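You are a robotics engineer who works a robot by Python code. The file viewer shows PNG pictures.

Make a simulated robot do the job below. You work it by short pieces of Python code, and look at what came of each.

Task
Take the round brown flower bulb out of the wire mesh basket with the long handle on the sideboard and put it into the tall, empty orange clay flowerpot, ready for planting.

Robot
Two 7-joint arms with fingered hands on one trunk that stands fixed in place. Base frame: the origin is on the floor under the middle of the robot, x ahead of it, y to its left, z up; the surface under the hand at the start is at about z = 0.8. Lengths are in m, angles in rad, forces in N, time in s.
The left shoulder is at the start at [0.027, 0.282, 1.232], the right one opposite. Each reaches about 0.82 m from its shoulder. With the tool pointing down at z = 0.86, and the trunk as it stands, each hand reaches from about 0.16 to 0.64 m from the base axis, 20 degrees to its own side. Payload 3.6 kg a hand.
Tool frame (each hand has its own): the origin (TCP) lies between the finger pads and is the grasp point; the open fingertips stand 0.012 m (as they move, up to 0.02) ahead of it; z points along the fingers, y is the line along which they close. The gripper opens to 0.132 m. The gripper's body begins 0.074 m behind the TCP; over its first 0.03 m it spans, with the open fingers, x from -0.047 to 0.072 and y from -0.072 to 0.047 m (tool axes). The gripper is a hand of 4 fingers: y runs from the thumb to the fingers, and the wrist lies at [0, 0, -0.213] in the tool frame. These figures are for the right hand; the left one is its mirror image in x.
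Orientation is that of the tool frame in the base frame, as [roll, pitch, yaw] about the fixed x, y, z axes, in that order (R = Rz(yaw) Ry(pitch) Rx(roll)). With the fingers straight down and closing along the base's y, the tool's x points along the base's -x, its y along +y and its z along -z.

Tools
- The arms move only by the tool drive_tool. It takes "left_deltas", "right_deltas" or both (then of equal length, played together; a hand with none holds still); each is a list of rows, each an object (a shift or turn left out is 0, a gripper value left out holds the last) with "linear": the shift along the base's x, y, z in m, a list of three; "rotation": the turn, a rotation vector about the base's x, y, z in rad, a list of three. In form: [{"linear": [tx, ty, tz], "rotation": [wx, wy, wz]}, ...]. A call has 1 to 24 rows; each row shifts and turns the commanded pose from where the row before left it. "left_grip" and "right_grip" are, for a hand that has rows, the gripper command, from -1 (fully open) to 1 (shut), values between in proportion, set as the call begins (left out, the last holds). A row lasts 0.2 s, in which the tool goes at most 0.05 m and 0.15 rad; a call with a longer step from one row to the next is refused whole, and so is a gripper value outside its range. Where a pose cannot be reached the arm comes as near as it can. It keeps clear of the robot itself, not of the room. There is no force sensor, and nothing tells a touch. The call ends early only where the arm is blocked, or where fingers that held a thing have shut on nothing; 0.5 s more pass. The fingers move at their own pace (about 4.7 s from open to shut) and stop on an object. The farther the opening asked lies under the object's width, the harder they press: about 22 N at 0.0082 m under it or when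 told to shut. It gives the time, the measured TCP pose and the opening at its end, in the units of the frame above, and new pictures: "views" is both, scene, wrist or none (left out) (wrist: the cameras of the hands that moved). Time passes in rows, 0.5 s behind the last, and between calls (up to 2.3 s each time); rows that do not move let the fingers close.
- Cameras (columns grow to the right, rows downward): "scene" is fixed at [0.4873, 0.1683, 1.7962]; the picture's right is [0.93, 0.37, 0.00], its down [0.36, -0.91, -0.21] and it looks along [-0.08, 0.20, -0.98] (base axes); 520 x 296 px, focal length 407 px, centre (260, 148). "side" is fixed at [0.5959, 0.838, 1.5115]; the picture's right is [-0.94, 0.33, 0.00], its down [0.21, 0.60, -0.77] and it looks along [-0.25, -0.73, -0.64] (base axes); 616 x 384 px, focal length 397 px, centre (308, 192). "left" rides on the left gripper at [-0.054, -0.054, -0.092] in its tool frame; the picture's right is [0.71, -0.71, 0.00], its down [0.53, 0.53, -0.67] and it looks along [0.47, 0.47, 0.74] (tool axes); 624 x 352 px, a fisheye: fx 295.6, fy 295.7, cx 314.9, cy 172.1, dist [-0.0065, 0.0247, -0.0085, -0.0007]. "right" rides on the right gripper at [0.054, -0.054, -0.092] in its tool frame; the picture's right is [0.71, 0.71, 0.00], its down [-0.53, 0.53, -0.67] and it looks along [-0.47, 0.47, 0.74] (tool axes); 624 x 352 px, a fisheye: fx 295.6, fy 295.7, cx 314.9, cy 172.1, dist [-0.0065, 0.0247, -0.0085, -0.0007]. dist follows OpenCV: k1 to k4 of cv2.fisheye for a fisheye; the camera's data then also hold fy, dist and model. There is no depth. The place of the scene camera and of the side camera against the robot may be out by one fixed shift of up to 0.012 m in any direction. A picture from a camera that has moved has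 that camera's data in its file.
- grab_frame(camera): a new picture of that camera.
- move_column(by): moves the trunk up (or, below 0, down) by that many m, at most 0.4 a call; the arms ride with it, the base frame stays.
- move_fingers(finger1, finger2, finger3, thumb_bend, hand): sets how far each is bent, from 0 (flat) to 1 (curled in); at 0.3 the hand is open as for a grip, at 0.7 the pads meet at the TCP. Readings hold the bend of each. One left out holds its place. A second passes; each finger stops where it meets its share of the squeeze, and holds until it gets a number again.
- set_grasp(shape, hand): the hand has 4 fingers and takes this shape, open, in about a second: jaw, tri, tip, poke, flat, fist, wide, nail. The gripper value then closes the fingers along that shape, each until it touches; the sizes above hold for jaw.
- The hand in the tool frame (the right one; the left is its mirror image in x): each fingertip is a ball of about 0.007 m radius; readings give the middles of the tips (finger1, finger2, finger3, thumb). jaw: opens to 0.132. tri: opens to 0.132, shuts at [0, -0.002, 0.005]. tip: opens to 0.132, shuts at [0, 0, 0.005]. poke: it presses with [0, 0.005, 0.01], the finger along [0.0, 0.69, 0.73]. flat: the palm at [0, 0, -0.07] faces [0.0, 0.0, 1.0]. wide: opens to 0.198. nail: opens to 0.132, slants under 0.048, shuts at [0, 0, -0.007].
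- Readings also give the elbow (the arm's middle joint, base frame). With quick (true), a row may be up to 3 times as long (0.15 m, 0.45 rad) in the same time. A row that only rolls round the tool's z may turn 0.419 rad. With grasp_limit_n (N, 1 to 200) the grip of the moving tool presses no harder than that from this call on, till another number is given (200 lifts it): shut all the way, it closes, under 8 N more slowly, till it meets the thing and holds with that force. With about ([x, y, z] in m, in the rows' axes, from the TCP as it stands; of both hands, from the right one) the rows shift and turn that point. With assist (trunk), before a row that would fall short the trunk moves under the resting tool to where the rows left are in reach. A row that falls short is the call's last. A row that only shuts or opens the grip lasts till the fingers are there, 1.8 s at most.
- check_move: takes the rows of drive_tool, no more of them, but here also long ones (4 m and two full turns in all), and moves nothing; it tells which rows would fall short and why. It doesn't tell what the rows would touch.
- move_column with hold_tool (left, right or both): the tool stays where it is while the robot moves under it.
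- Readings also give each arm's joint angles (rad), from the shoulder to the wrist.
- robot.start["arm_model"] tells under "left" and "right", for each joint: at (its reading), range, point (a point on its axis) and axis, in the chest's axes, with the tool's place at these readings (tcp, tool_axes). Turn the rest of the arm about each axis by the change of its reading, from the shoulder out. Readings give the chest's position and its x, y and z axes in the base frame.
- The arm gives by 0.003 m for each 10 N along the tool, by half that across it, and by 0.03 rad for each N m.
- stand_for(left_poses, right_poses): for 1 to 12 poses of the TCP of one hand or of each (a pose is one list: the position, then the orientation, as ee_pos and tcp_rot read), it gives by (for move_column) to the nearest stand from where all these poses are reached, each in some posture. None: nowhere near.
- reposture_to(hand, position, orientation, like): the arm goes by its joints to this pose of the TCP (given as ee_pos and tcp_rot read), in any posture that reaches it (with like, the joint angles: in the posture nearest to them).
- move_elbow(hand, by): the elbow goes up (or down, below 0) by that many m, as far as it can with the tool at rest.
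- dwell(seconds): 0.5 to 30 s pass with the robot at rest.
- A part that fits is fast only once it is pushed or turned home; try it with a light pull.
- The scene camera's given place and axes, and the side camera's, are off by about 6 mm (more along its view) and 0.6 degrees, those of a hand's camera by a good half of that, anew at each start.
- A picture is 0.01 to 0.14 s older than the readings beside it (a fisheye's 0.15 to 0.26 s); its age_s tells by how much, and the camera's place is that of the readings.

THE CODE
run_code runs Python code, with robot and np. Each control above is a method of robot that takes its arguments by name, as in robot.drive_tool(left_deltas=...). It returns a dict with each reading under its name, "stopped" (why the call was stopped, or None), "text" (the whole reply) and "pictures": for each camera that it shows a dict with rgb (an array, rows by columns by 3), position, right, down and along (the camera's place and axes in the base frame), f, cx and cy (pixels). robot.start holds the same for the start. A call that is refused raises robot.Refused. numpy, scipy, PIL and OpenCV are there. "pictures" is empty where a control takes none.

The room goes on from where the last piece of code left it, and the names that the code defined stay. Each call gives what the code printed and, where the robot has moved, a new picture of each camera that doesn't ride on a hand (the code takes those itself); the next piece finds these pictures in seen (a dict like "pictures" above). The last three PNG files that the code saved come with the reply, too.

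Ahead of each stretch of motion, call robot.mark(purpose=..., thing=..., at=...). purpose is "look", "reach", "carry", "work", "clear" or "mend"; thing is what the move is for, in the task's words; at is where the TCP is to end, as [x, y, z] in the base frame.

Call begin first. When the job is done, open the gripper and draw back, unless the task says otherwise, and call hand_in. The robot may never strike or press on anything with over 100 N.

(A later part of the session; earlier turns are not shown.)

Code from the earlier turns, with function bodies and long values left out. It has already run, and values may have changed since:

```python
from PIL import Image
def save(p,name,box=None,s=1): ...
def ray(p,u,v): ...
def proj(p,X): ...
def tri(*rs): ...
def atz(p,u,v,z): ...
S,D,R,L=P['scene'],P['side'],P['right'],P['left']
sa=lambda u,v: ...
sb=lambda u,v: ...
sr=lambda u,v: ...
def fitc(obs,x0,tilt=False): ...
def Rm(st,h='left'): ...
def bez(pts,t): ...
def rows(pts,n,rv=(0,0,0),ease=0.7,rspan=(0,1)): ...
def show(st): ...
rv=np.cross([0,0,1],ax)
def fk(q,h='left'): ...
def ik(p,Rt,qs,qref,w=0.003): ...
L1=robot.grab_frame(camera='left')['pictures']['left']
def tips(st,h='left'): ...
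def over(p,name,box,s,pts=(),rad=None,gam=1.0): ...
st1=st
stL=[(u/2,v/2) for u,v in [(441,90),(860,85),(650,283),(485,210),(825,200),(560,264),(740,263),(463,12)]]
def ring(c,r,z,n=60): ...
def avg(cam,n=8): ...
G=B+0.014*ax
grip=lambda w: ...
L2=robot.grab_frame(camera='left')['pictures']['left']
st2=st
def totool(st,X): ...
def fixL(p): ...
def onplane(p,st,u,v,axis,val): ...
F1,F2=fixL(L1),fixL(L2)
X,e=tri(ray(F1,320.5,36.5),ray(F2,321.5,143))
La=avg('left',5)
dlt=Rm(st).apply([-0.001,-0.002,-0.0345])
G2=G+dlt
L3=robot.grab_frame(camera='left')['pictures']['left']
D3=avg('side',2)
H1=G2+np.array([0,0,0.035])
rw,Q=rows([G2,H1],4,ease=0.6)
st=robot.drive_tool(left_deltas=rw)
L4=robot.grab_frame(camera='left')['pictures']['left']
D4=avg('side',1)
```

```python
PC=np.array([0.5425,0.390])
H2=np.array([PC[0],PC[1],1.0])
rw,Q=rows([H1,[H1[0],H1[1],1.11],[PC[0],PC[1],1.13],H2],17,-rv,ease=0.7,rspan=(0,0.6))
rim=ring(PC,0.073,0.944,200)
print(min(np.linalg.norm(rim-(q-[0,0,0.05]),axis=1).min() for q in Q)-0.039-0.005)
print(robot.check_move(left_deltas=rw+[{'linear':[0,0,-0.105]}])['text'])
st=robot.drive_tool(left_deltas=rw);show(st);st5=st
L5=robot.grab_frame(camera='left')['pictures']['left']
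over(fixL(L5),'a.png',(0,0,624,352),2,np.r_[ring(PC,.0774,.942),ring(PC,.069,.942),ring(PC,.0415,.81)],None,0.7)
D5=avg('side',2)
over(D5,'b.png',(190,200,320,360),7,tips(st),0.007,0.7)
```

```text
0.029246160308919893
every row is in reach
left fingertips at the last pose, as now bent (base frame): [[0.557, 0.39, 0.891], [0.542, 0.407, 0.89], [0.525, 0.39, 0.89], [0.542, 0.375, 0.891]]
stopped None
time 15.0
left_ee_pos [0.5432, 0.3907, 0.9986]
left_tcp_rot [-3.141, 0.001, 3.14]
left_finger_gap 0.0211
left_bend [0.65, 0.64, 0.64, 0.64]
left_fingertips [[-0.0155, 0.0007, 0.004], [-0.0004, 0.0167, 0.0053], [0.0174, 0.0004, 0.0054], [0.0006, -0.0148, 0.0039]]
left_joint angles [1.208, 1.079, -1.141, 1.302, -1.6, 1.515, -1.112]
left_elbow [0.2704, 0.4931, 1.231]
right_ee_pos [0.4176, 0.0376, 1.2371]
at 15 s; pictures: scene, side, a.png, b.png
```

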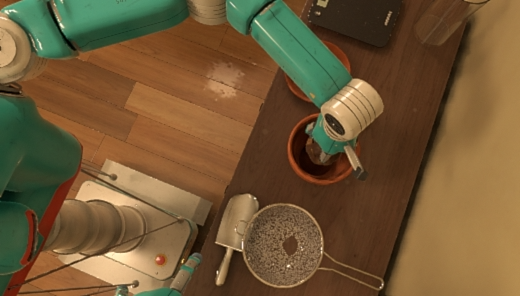

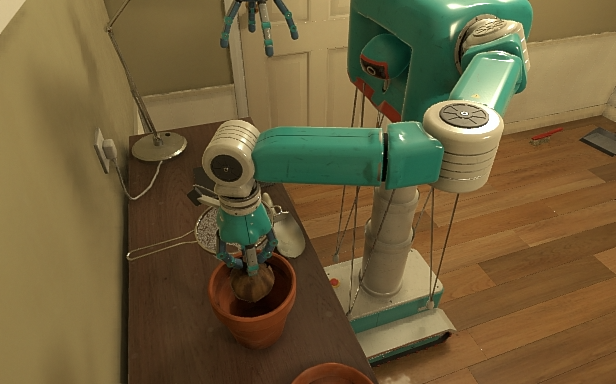

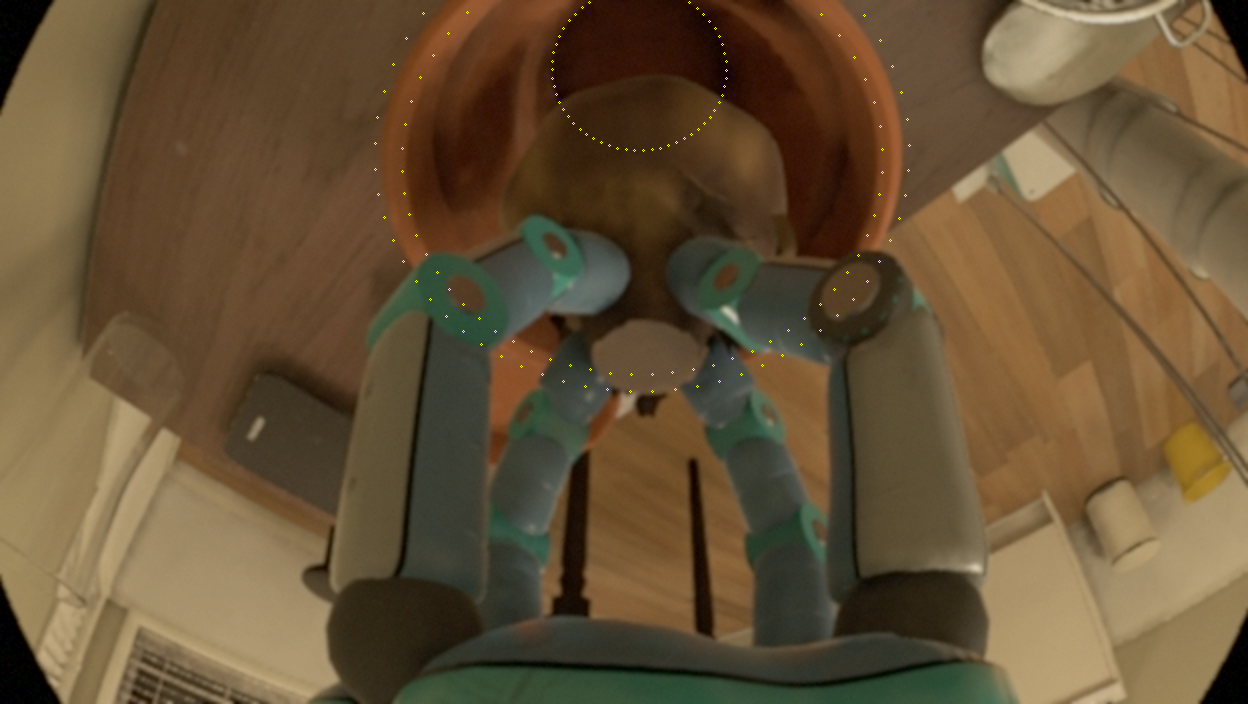

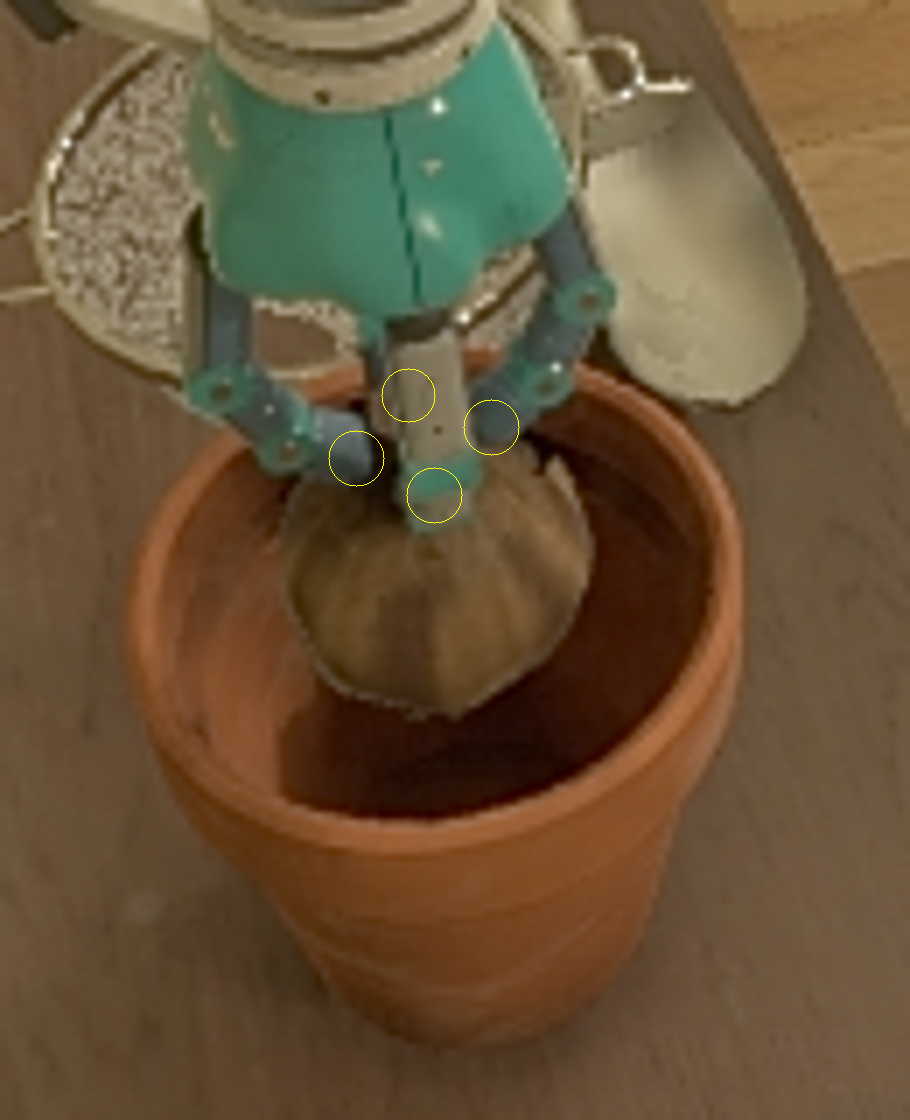

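```python
H3=np.array([0.5412,0.3905,0.896])
robot.mark(purpose='carry',thing='flower bulb',at=H3.tolist())
fr=np.array([6,14,20,21,17,11,7,4,2.5,1.5]);fr/=fr.sum()
st=robot.drive_tool(left_deltas=[{'linear':((H3-H2)*f).tolist()} for f in fr]);show(st);st6=st
L6=robot.grab_frame(camera='left')['pictures']['left']
over(fixL(L6),'a.png',(0,0,624,352),2,np.r_[ring(PC,.0415,.81)],None,0.6)
D6=avg('side',2)
over(D6,'b.png',(190,200,320,360),7,tips(st),0.007,0.6)
```

```text
stopped None
time 17.5
left_ee_pos [0.5405, 0.3894, 0.8957]
left_tcp_rot [-3.139, -0.001, 3.14]
left_finger_gap 0.0217
left_bend [0.65, 0.64, 0.64, 0.64]
left_fingertips [[-0.0155, 0.0007, 0.004], [-0.0004, 0.0167, 0.0053], [0.0174, 0.0004, 0.0054], [0.0006, -0.0148, 0.0039]]
left_joint angles [1.072, 0.974, -1.192, 1.199, -1.677, 1.339, -1.147]
left_elbow [0.2726, 0.478, 1.1817]
right_ee_pos [0.4176, 0.0376, 1.2371]
at 17 s; pictures: scene, side, a.png, b.png
```

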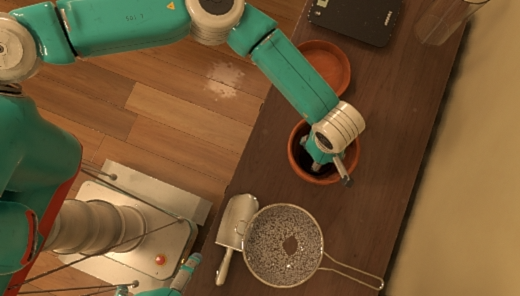

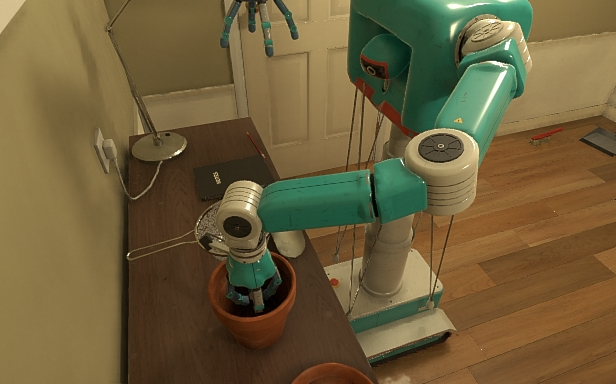

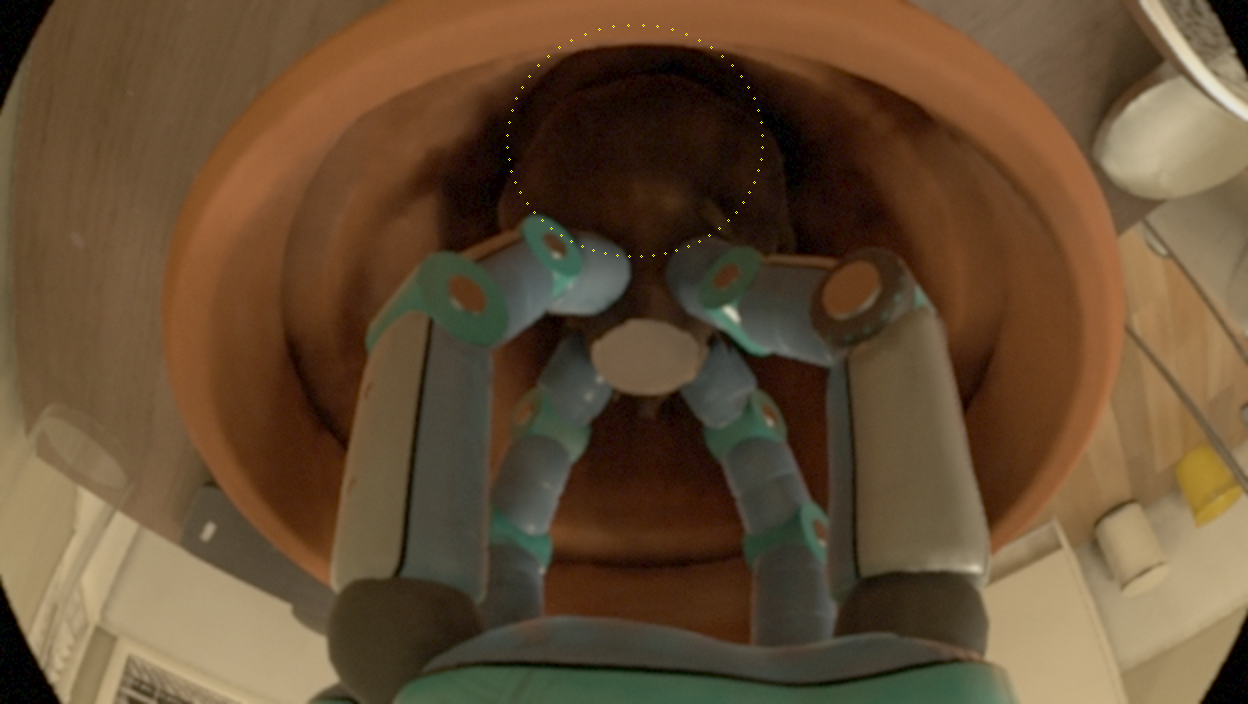

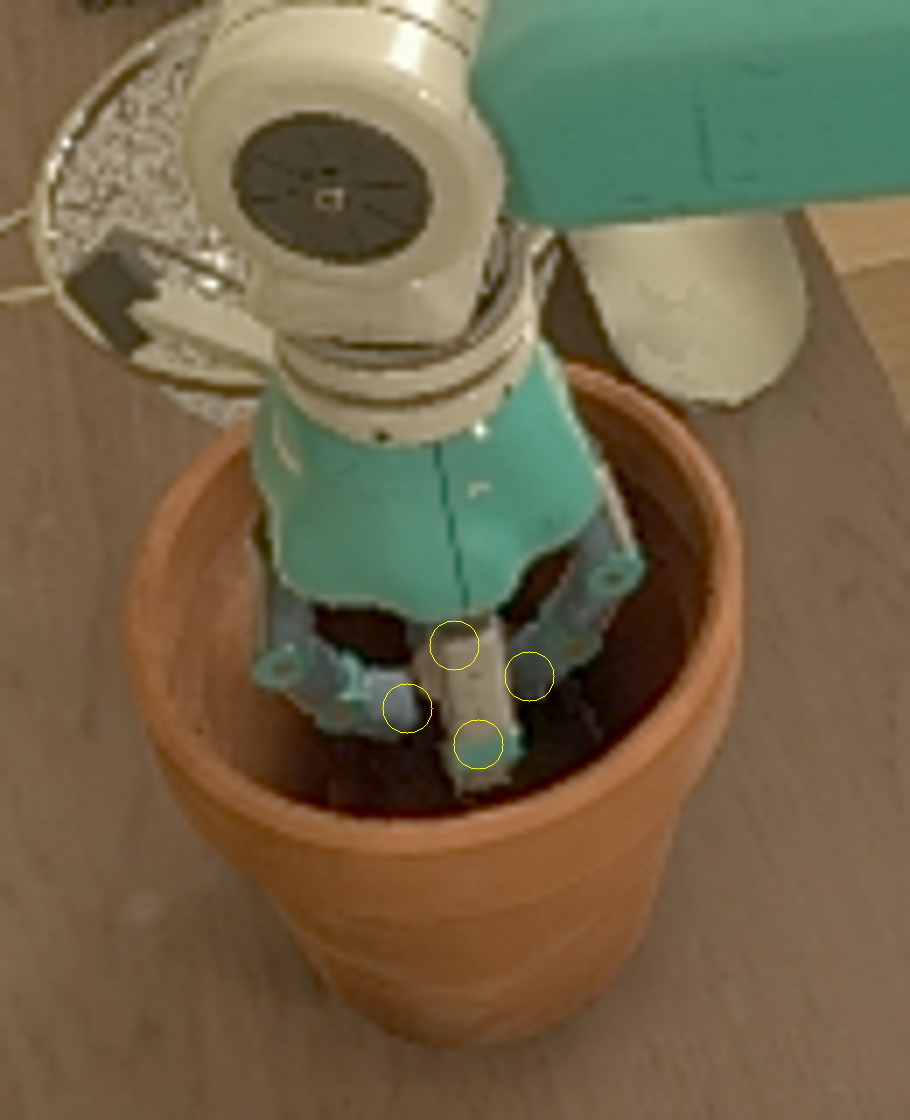

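```python
h=lambda l:[(u/2,v/2) for u,v in l]
F3,F4,F5,F6=map(fixL,(L3,L4,L5,L6))
o6=h([(163,310),(1127,310),(215,150),(1070,140),(230,485),(1065,480),(300,62),(1000,68)])
o5=h([(383,160),(903,160),(415,45),(870,45)])
o4=h([(140,587),(215,647),(300,673)])
print(fitc([(F6,o6),(F5,o5)],[.54,.39,.94,.077]),fitc([(F6,o6),(F5,o5),(F4,o4)],[.54,.39,.94,.077]))
# foot of the pot
print('foot',fitc([(F3,h([(270,402),(300,396),(335,397)])),(F4,h([(292,350),(325,345),(360,348)])),(F1,h([(400,238),(440,245)])),(D,[sb(735,897),sb(660,872),sb(820,862)]),(R,[sr(790,680),sr(730,697),sr(850,697)])],[.54,.39,.8,.047]))
for F,uv in [(F3,(300,396)),(F4,(325,345)),(F1,(400,238))]:
    print([ (z,round(np.linalg.norm(atz(F,uv[0]/2,uv[1]/2,z)[:2]-PC),4)) for z in (.79,.795,.8,.805)])
print('strainer',fitc([(F1,stL),(F3,h([(275,215),(1037,215),(640,535),(330,50),(985,50),(1000,365),(320,370)])),(F4,h([(323,165),(964,165),(640,450),(365,35),(920,35),(935,285),(355,285)]))],[.54,.17,.88,.09],True))
print('patch',tri(ray(F4,575/2,90/2),ray(D4,180+402/8,160+712/8),ray(seen['scene'],290,246)))
```

```text
(array([0.5387, 0.3921, 0.9395, 0.0771]), np.float64(0.0009)) (array([0.5374, 0.393 , 0.9378, 0.0787]), np.float64(0.0011))
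foot (array([0.541 , 0.3905, 0.8011, 0.0478]), np.float64(0.0013))
[(0.79, np.float64(0.034)), (0.795, np.float64(0.0389)), (0.8, np.float64(0.0443)), (0.805, np.float64(0.0501))]
[(0.79, np.float64(0.035)), (0.795, np.float64(0.0397)), (0.8, np.float64(0.0446)), (0.805, np.float64(0.0496))]
[(0.79, np.float64(0.036)), (0.795, np.float64(0.0396)), (0.8, np.float64(0.0432)), (0.805, np.float64(0.0467))]
strainer (array([0.5349, 0.172 , 0.8843, 0.0889, 0.1073, 0.0625]), np.float64(0.0011))
patch (array([0.5596, 0.1725, 0.809 ]), [0.0017, 0.0007, 0.0021])
at 17 s; pictures: none, as the robot has not moved
```

```python
H4=H3+[0,0.0005,-0.0035]
robot.mark(purpose='carry',thing='flower bulb',at=H4.tolist())
st=robot.drive_tool(left_deltas=[{'linear':((H4-H3)*f).tolist()} for f in (.6,.4)]);show(st)
L7=robot.grab_frame(camera='left')['pictures']['left']
over(L7,'a.png',(150,0,480,300),3,[],None,0.55)
robot.mark(purpose='clear',thing='flower bulb',at=H4.tolist())
st=robot.drive_tool(left_deltas=[{'linear':[0,0,0]}],left_grip=grip(0.04));show(st)
L8=robot.grab_frame(camera='left')['pictures']['left']
over(L8,'b.png',(150,0,480,300),3,[],None,0.55)
over(avg('side',1),'c.png',(190,200,320,360),7,[],0.007,0.6)
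```

```text
stopped None
time 18.4
left_ee_pos [0.5398, 0.3894, 0.894]
left_tcp_rot [-3.141, -0.001, 3.14]
left_finger_gap 0.0216
left_bend [0.65, 0.64, 0.64, 0.64]
left_fingertips [[-0.0155, 0.0007, 0.004], [-0.0004, 0.0167, 0.0053], [0.0174, 0.0004, 0.0054], [0.0006, -0.0148, 0.0039]]
left_joint angles [1.068, 0.969, -1.192, 1.194, -1.679, 1.335, -1.148]
left_elbow [0.2728, 0.4771, 1.1773]
right_ee_pos [0.4174, 0.0375, 1.2371]
stopped None
time 19.5
left_ee_pos [0.5405, 0.3907, 0.8925]
left_tcp_rot [-3.139, -0.001, 3.14]
left_finger_gap 0.0417
left_bend [0.58, 0.58, 0.58, 0.57]
left_fingertips [[-0.027, 0.0007, 0.005], [-0.0008, 0.0274, 0.0054], [0.0267, -0.0014, 0.0044], [0.0001, -0.0259, 0.0048]]
left_joint angles [1.065, 0.97, -1.194, 1.194, -1.679, 1.332, -1.148]
left_elbow [0.2728, 0.4766, 1.1775]
right_ee_pos [0.4174, 0.0375, 1.2372]
at 20 s; pictures: scene, side, a.png, b.png, c.png
```

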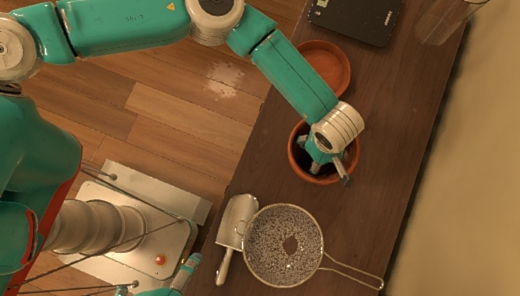

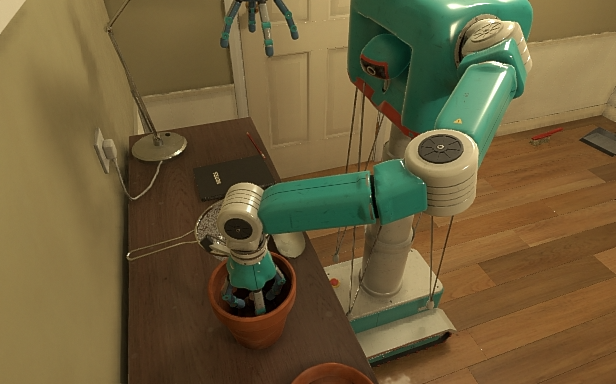

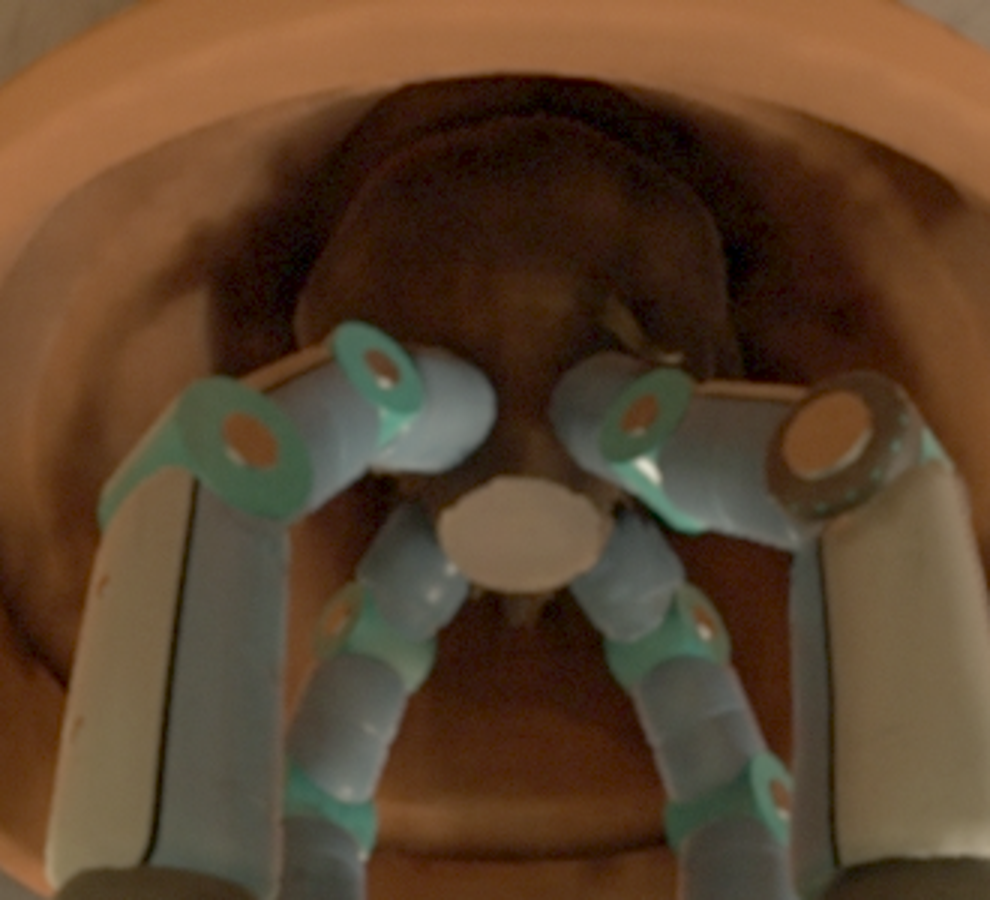

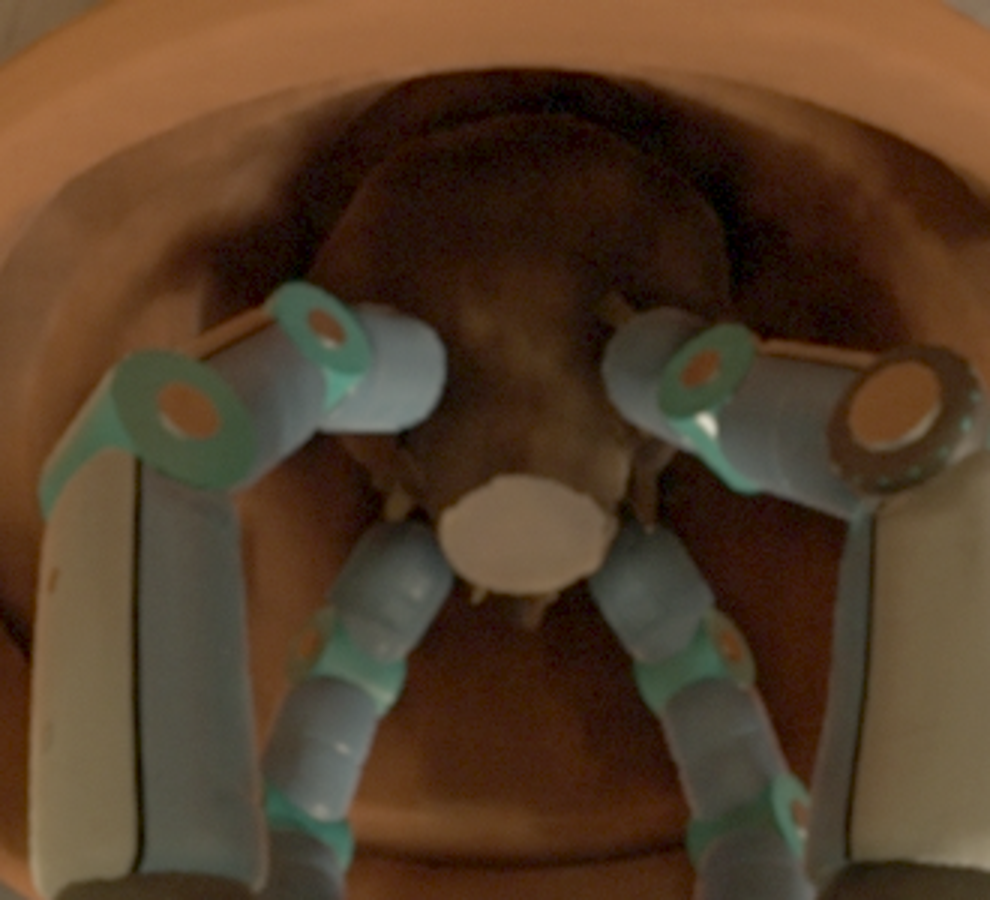

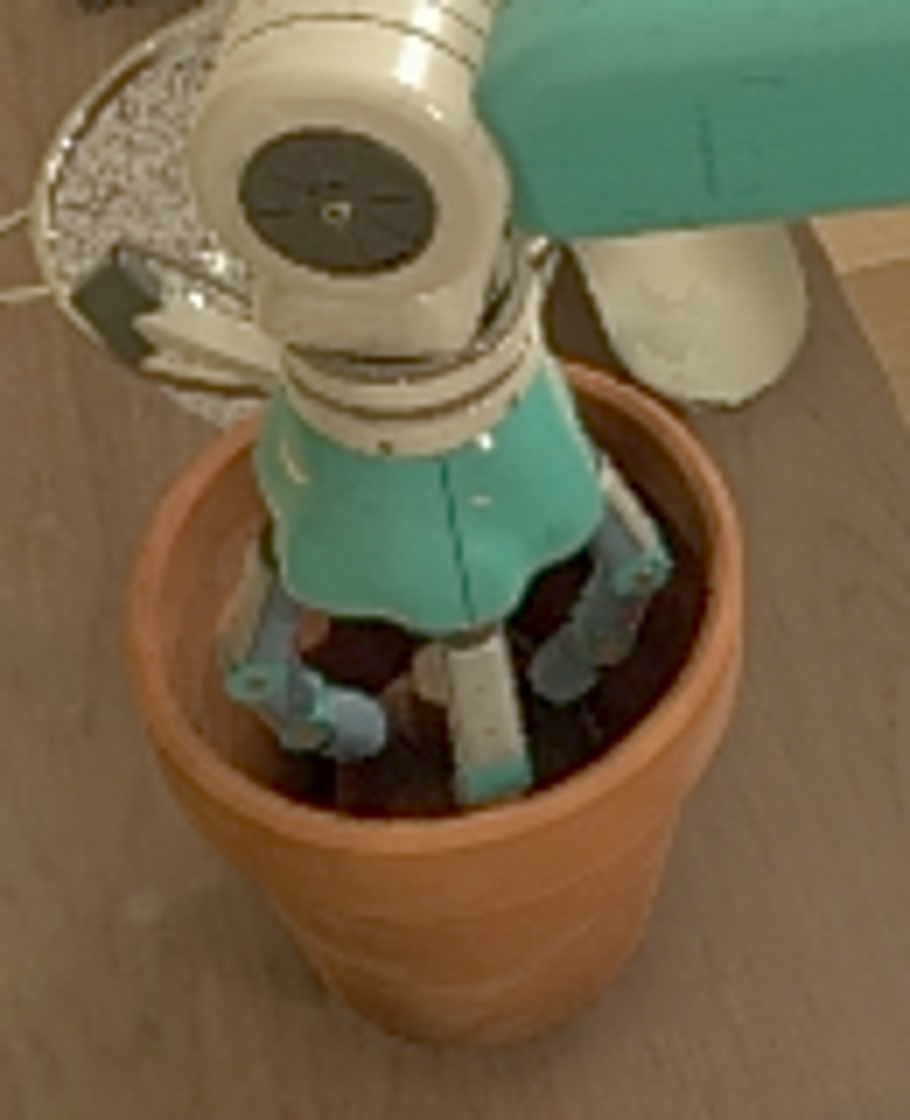

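```python
E=np.array([0.42,0.41,1.10])
rw,Q=rows([H4,H4+[0,0,0.12],H4+[0,0,0.2],E],13,ease=0.4)
print(Q.round(3)[:7]);c=robot.check_move(left_deltas=rw)['text'];print(c)
assert 'every row is in reach' in c
robot.mark(purpose='clear',thing='flower bulb',at=E.tolist())
st=robot.drive_tool(left_deltas=rw,left_grip=-1);show(st)
Sf=avg('scene',5);Df=avg('side',5)
over(Sf,'a.png',(200,90,400,296),5,[],None,0.55)
over(Df,'b.png',(110,170,330,370),5,[],None,0.6)
Image.fromarray(np.clip(np.abs(Sf['rgb']-S['rgb'].astype(float))*4,0,255).astype(np.uint8)).resize((1040,592)).save('c.png')
```

```text
[[0.541 0.391 0.893]
 [0.541 0.391 0.906]
 [0.541 0.391 0.921]
 [0.541 0.391 0.939]
 [0.54  0.391 0.962]
 [0.538 0.391 0.988]
 [0.533 0.392 1.016]]
every row is in reach
left fingertips at the last pose, as now bent (base frame): [[0.447, 0.41, 1.095], [0.42, 0.437, 1.095], [0.393, 0.41, 1.095], [0.42, 0.384, 1.095]]
stopped None
time 22.6
left_ee_pos [0.4184, 0.4105, 1.0993]
left_tcp_rot [-3.139, 0.001, -3.141]
left_finger_gap 0.1321
left_bend [0.3, 0.3, 0.29, 0.28]
left_fingertips [[-0.073, 0.0001, 0.0046], [0.0, 0.0728, 0.0045], [0.0731, 0.0, 0.0057], [-0.0003, -0.0727, 0.0056]]
left_joint angles [1.192, 1.511, -1.002, 1.862, -1.396, 1.625, -0.929]
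left_elbow [0.1694, 0.5578, 1.2911]
right_ee_pos [0.4172, 0.0375, 1.2372]
at 23 s; pictures: scene, side, a.png, b.png, c.png
```

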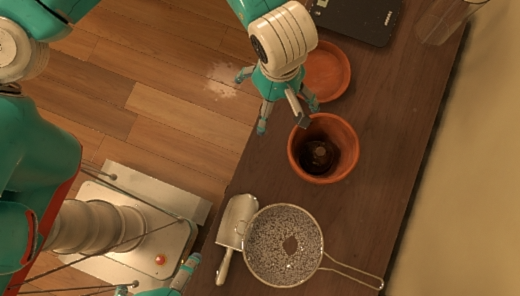

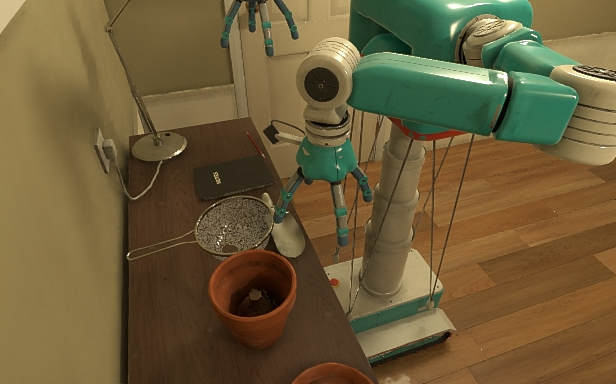

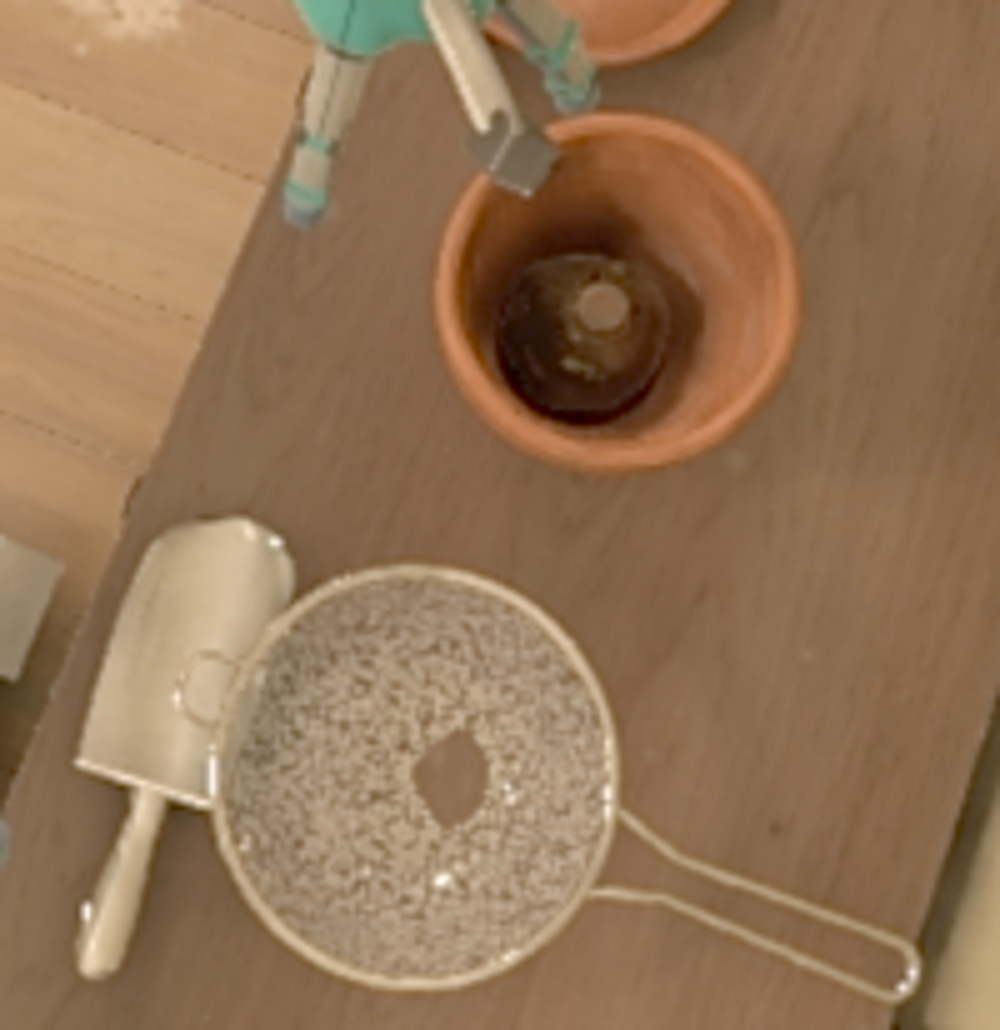

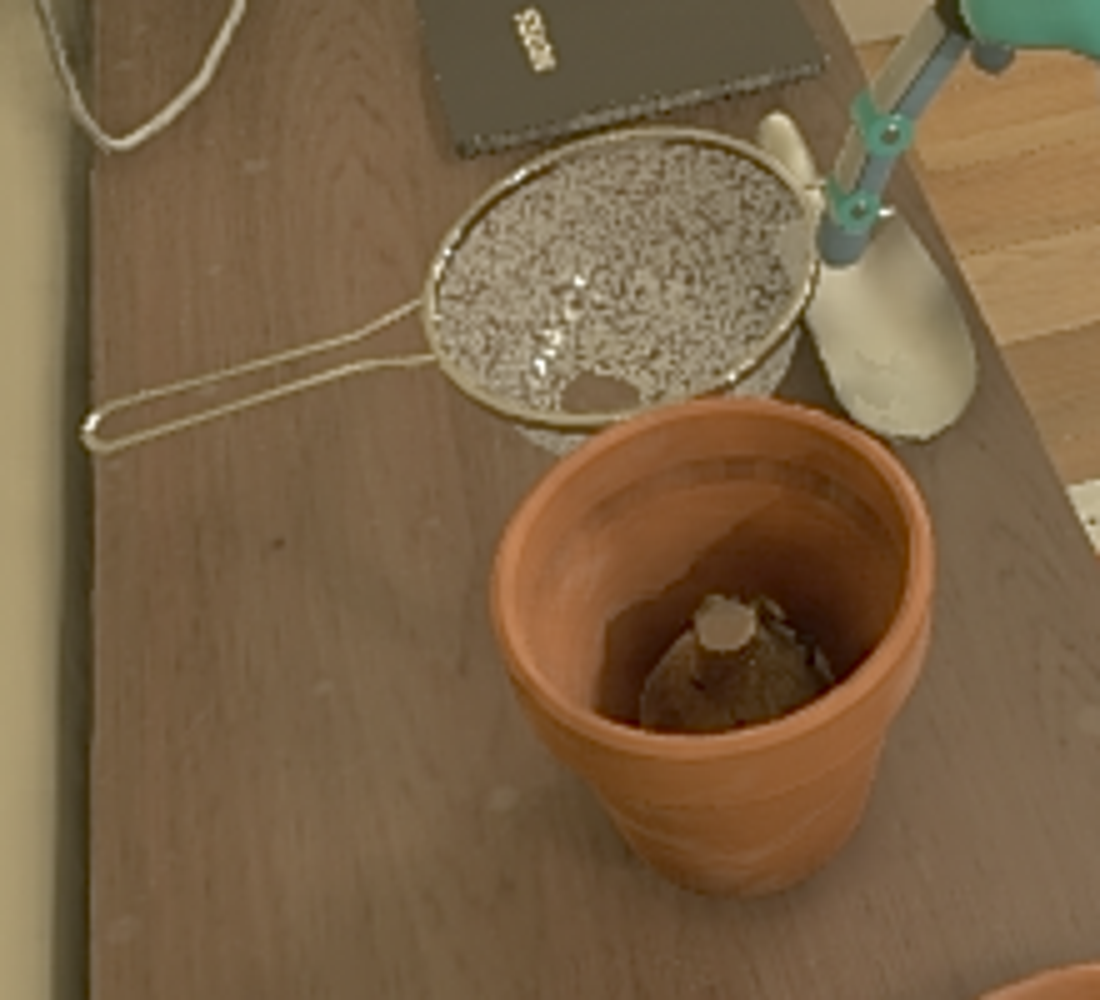

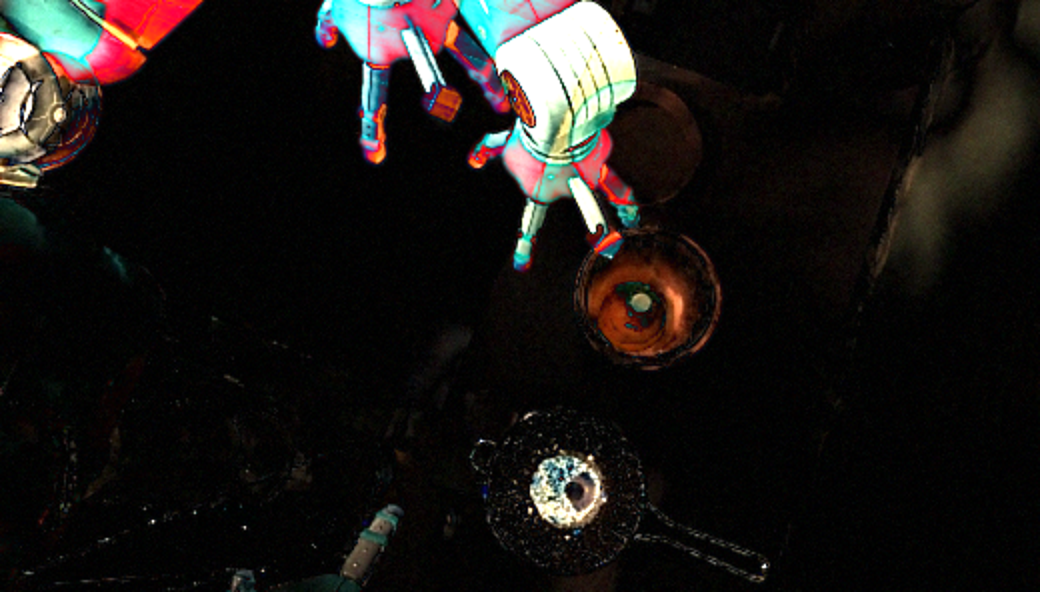

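Request:
hand_in()

```text
Handed in.
```

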